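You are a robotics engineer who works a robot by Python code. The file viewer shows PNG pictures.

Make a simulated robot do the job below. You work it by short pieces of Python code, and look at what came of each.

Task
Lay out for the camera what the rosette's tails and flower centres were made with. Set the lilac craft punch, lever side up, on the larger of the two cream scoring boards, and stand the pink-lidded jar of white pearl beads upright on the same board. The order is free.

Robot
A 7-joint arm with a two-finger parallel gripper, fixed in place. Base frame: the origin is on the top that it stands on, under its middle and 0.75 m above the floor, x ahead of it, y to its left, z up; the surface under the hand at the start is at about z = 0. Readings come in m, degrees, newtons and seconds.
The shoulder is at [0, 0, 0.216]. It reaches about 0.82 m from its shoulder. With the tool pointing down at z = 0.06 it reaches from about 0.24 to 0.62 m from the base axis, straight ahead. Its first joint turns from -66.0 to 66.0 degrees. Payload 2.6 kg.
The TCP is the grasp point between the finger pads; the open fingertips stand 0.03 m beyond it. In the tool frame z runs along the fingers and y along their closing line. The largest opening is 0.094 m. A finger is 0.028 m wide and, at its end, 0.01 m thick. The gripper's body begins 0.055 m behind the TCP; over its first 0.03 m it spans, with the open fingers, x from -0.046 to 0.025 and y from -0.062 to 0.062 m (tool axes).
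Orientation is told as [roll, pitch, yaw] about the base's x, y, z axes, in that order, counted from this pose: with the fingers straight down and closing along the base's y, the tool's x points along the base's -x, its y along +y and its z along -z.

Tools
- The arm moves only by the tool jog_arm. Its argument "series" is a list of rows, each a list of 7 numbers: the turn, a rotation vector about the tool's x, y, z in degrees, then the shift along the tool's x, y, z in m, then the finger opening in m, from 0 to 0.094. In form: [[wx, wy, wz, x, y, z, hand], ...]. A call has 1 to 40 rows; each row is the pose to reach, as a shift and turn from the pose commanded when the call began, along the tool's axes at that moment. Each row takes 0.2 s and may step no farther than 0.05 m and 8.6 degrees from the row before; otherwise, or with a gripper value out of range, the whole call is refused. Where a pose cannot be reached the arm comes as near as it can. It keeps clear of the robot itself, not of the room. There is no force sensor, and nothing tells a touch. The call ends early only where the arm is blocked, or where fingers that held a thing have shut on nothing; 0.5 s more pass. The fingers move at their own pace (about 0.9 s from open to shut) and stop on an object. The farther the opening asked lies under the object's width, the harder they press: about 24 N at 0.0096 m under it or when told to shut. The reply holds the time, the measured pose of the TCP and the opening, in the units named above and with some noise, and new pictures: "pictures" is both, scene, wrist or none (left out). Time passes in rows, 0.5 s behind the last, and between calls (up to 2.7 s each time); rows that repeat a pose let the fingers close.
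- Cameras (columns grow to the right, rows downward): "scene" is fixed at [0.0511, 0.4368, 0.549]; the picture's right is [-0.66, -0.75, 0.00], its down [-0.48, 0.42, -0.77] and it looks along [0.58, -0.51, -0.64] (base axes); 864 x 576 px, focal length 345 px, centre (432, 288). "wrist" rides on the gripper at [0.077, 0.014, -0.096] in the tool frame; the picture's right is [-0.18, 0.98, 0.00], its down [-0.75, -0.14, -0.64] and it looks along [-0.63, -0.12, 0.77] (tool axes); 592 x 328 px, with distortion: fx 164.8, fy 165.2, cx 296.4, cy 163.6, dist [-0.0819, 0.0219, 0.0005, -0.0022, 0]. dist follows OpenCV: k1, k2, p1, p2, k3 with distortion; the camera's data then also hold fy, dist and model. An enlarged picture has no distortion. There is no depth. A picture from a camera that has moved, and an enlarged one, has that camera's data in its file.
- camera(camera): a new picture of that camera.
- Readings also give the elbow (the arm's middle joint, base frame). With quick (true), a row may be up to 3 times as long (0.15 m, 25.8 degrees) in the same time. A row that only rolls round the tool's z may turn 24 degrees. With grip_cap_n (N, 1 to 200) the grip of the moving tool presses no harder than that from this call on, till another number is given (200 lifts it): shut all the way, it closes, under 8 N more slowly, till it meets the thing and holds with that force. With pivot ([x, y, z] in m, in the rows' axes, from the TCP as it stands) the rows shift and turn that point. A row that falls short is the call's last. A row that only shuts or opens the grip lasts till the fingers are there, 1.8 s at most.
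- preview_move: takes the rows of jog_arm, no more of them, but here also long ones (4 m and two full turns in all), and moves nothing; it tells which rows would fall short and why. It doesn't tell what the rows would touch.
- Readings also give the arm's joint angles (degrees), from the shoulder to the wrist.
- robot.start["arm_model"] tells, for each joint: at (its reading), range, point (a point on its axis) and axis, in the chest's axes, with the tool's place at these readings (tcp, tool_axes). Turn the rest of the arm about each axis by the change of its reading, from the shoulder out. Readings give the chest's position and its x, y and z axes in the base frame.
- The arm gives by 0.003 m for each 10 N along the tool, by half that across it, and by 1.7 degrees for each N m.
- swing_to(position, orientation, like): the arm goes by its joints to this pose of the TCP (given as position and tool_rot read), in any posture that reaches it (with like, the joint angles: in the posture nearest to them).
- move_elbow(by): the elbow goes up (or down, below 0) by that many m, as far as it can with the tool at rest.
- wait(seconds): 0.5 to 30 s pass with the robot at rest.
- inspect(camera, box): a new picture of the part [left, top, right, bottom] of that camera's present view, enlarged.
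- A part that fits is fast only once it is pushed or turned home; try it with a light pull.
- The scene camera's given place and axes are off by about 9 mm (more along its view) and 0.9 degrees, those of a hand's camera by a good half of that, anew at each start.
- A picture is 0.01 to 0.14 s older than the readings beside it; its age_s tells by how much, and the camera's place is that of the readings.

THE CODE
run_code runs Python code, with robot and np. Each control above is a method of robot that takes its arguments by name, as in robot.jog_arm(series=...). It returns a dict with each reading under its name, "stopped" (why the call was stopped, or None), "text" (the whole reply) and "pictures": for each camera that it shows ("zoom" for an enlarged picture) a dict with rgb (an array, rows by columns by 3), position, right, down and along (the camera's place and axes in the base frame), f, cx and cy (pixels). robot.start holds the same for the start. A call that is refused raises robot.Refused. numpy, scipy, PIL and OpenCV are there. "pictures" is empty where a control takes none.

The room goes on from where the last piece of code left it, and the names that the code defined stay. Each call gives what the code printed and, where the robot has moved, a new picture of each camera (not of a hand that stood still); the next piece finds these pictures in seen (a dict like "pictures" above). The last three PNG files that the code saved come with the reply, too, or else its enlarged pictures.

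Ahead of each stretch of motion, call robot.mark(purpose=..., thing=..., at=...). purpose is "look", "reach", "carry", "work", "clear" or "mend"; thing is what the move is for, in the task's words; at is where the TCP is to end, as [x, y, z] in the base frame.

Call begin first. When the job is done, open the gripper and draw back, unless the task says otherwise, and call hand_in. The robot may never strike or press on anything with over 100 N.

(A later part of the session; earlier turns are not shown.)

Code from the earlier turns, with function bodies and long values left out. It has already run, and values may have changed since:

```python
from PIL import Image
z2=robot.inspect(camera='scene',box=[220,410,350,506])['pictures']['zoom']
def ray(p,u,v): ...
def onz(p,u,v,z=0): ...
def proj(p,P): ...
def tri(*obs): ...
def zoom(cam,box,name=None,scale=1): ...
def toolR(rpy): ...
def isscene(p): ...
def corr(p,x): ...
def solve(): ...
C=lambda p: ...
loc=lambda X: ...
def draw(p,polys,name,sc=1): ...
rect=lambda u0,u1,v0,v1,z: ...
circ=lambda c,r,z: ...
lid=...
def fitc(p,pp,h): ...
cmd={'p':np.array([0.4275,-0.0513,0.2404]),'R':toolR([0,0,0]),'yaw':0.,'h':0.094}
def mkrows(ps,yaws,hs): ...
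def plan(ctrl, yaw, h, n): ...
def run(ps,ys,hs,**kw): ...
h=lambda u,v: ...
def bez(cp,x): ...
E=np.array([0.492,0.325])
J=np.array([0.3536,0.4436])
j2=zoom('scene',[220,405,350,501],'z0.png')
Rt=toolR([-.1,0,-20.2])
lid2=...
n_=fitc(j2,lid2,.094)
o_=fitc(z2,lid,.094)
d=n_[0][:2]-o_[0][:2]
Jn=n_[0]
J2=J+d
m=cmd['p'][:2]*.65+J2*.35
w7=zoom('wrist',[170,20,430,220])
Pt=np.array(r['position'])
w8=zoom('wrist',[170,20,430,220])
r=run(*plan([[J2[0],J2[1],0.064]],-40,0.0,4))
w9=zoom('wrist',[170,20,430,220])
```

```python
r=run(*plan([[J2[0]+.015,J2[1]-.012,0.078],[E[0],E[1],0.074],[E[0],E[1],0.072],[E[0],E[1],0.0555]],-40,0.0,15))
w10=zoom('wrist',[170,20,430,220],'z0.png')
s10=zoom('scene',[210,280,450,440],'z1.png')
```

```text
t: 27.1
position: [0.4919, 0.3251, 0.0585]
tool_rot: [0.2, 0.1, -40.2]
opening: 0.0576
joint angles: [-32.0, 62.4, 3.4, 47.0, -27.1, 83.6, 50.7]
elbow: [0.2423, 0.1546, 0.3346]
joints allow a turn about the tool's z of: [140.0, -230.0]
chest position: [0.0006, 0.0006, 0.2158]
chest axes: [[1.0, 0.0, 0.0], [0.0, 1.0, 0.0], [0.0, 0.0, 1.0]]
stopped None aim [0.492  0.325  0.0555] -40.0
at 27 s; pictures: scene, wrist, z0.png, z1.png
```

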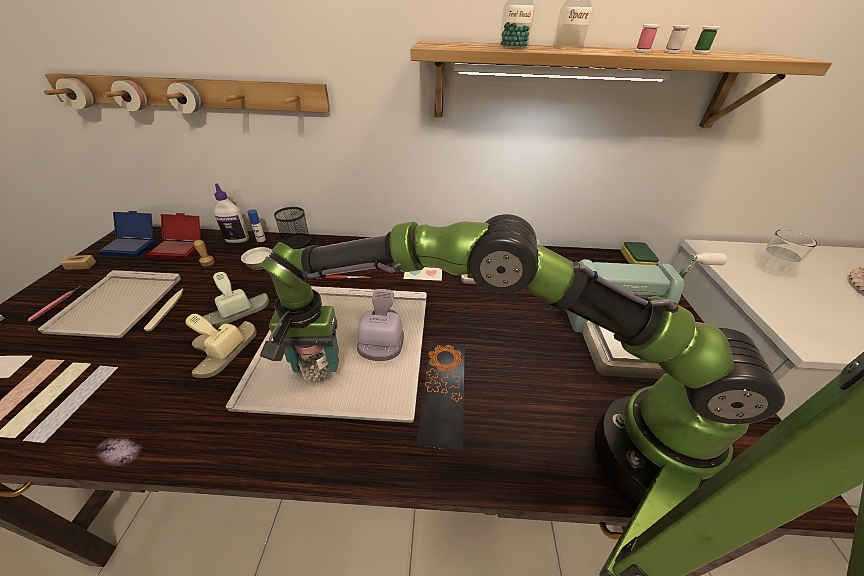

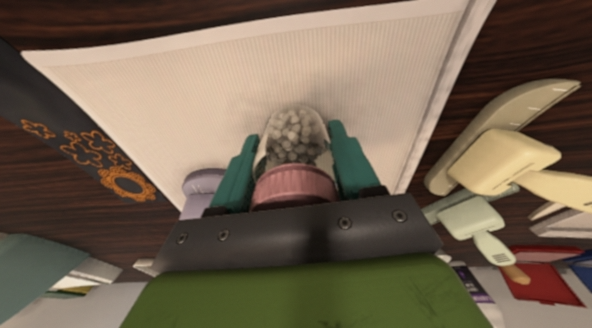

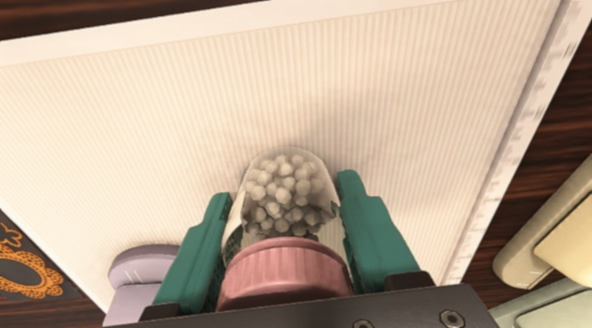

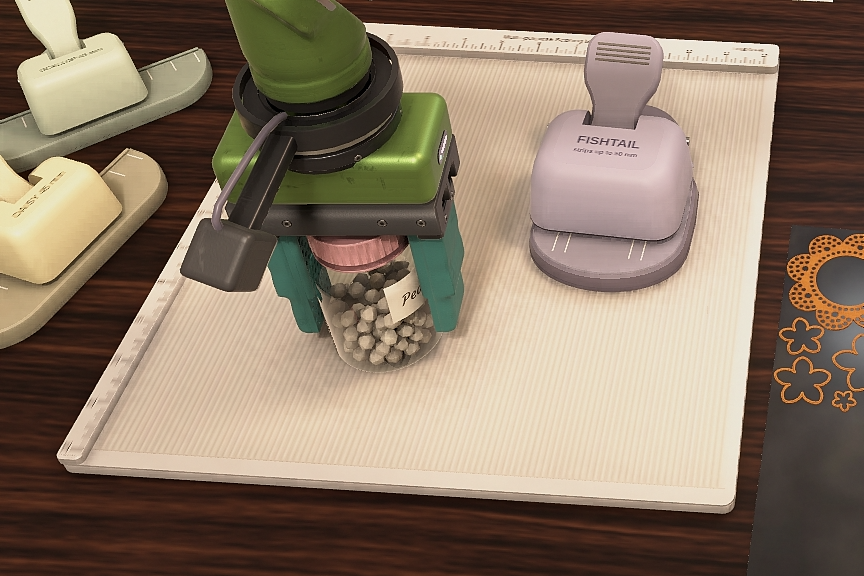

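```python
F=[0.44,0.27,0.21]
robot.mark(purpose='clear',thing='pink-lidded jar of white pearl beads',at=F)
r=run([cmd['p']],[cmd['yaw']],[0.094])
pl=plan([[E[0],E[1],0.15],[E[0],E[1],0.19],F],-40,0.094,9)
pv=robot.preview_move(series=mkrows(*pl));print(pv['text'])
if r['opening']>0.09 and 'every row' in pv['text']:
    r=run(*pl)
s11=zoom('scene',[210,280,450,440],'z1.png')
```

```text
t: 28.1
position: [0.4922, 0.3245, 0.0554]
tool_rot: [-0.4, 0.2, -40.2]
opening: 0.0936
joint angles: [-32.2, 63.2, 3.2, 46.1, -27.4, 84.4, 50.5]
elbow: [0.2439, 0.1532, 0.3327]
joints allow a turn about the tool's z of: [140.0, -230.0]
chest position: [0.0006, 0.0006, 0.2158]
chest axes: [[1.0, 0.0, 0.0], [0.0, 1.0, 0.0], [0.0, 0.0, 1.0]]
stopped None aim [0.492  0.325  0.0555] -40.0
every row is in reach
t: 30.3
position: [0.4395, 0.2696, 0.2094]
tool_rot: [0.0, 0.1, -40.1]
opening: 0.0936
joint angles: [-30.7, 36.7, 1.4, 65.5, -28.6, 93.1, 44.3]
elbow: [0.1783, 0.1033, 0.4457]
joints allow a turn about the tool's z of: [160.0, -230.0]
chest position: [0.0006, 0.0006, 0.2158]
chest axes: [[1.0, 0.0, 0.0], [0.0, 1.0, 0.0], [0.0, 0.0, 1.0]]
stopped None aim [0.44 0.27 0.21] -40.0
at 30 s; pictures: scene, wrist, z1.png
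```

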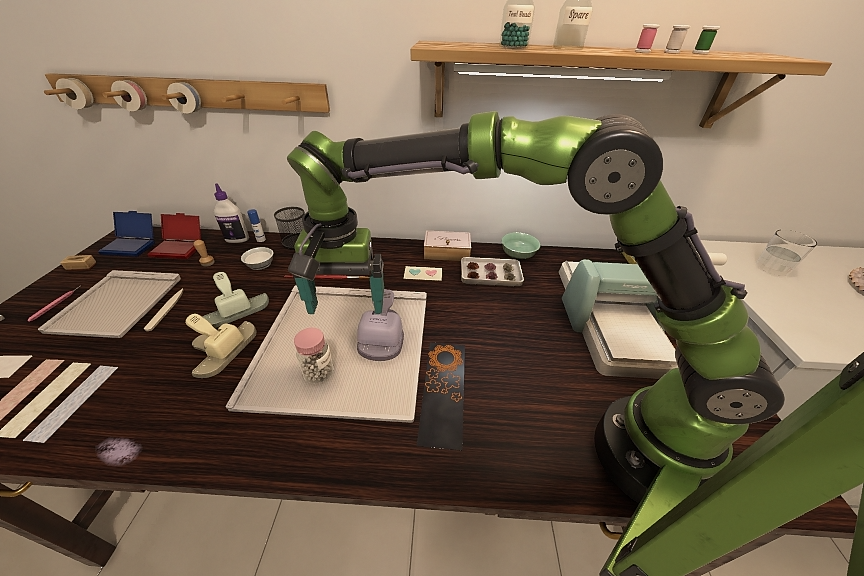

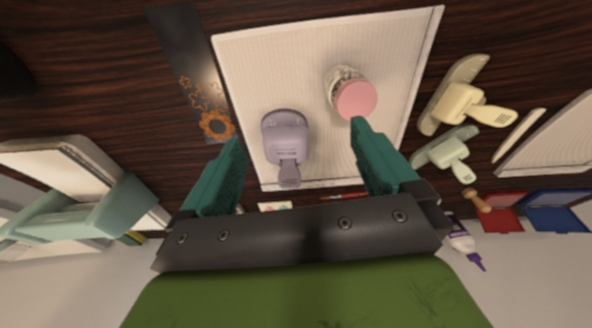

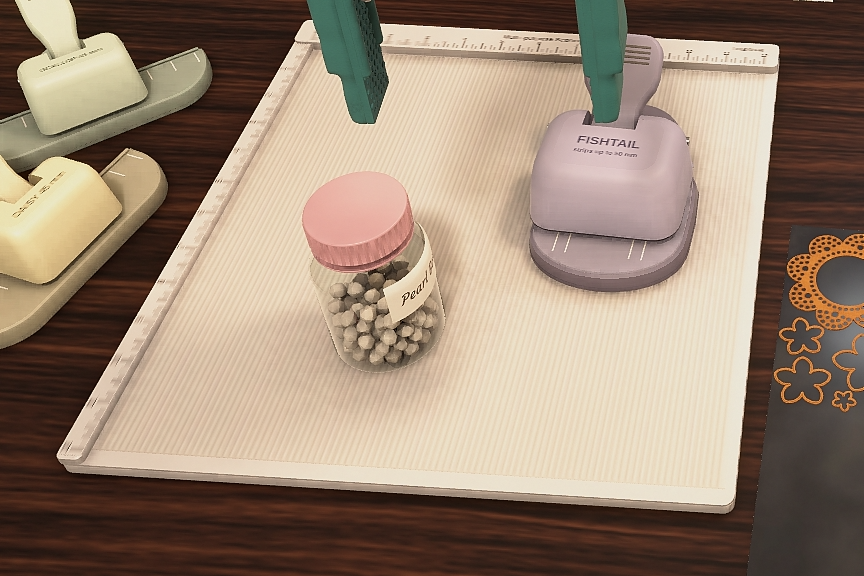

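Request:
hand_in()

```text
Handed in.
```

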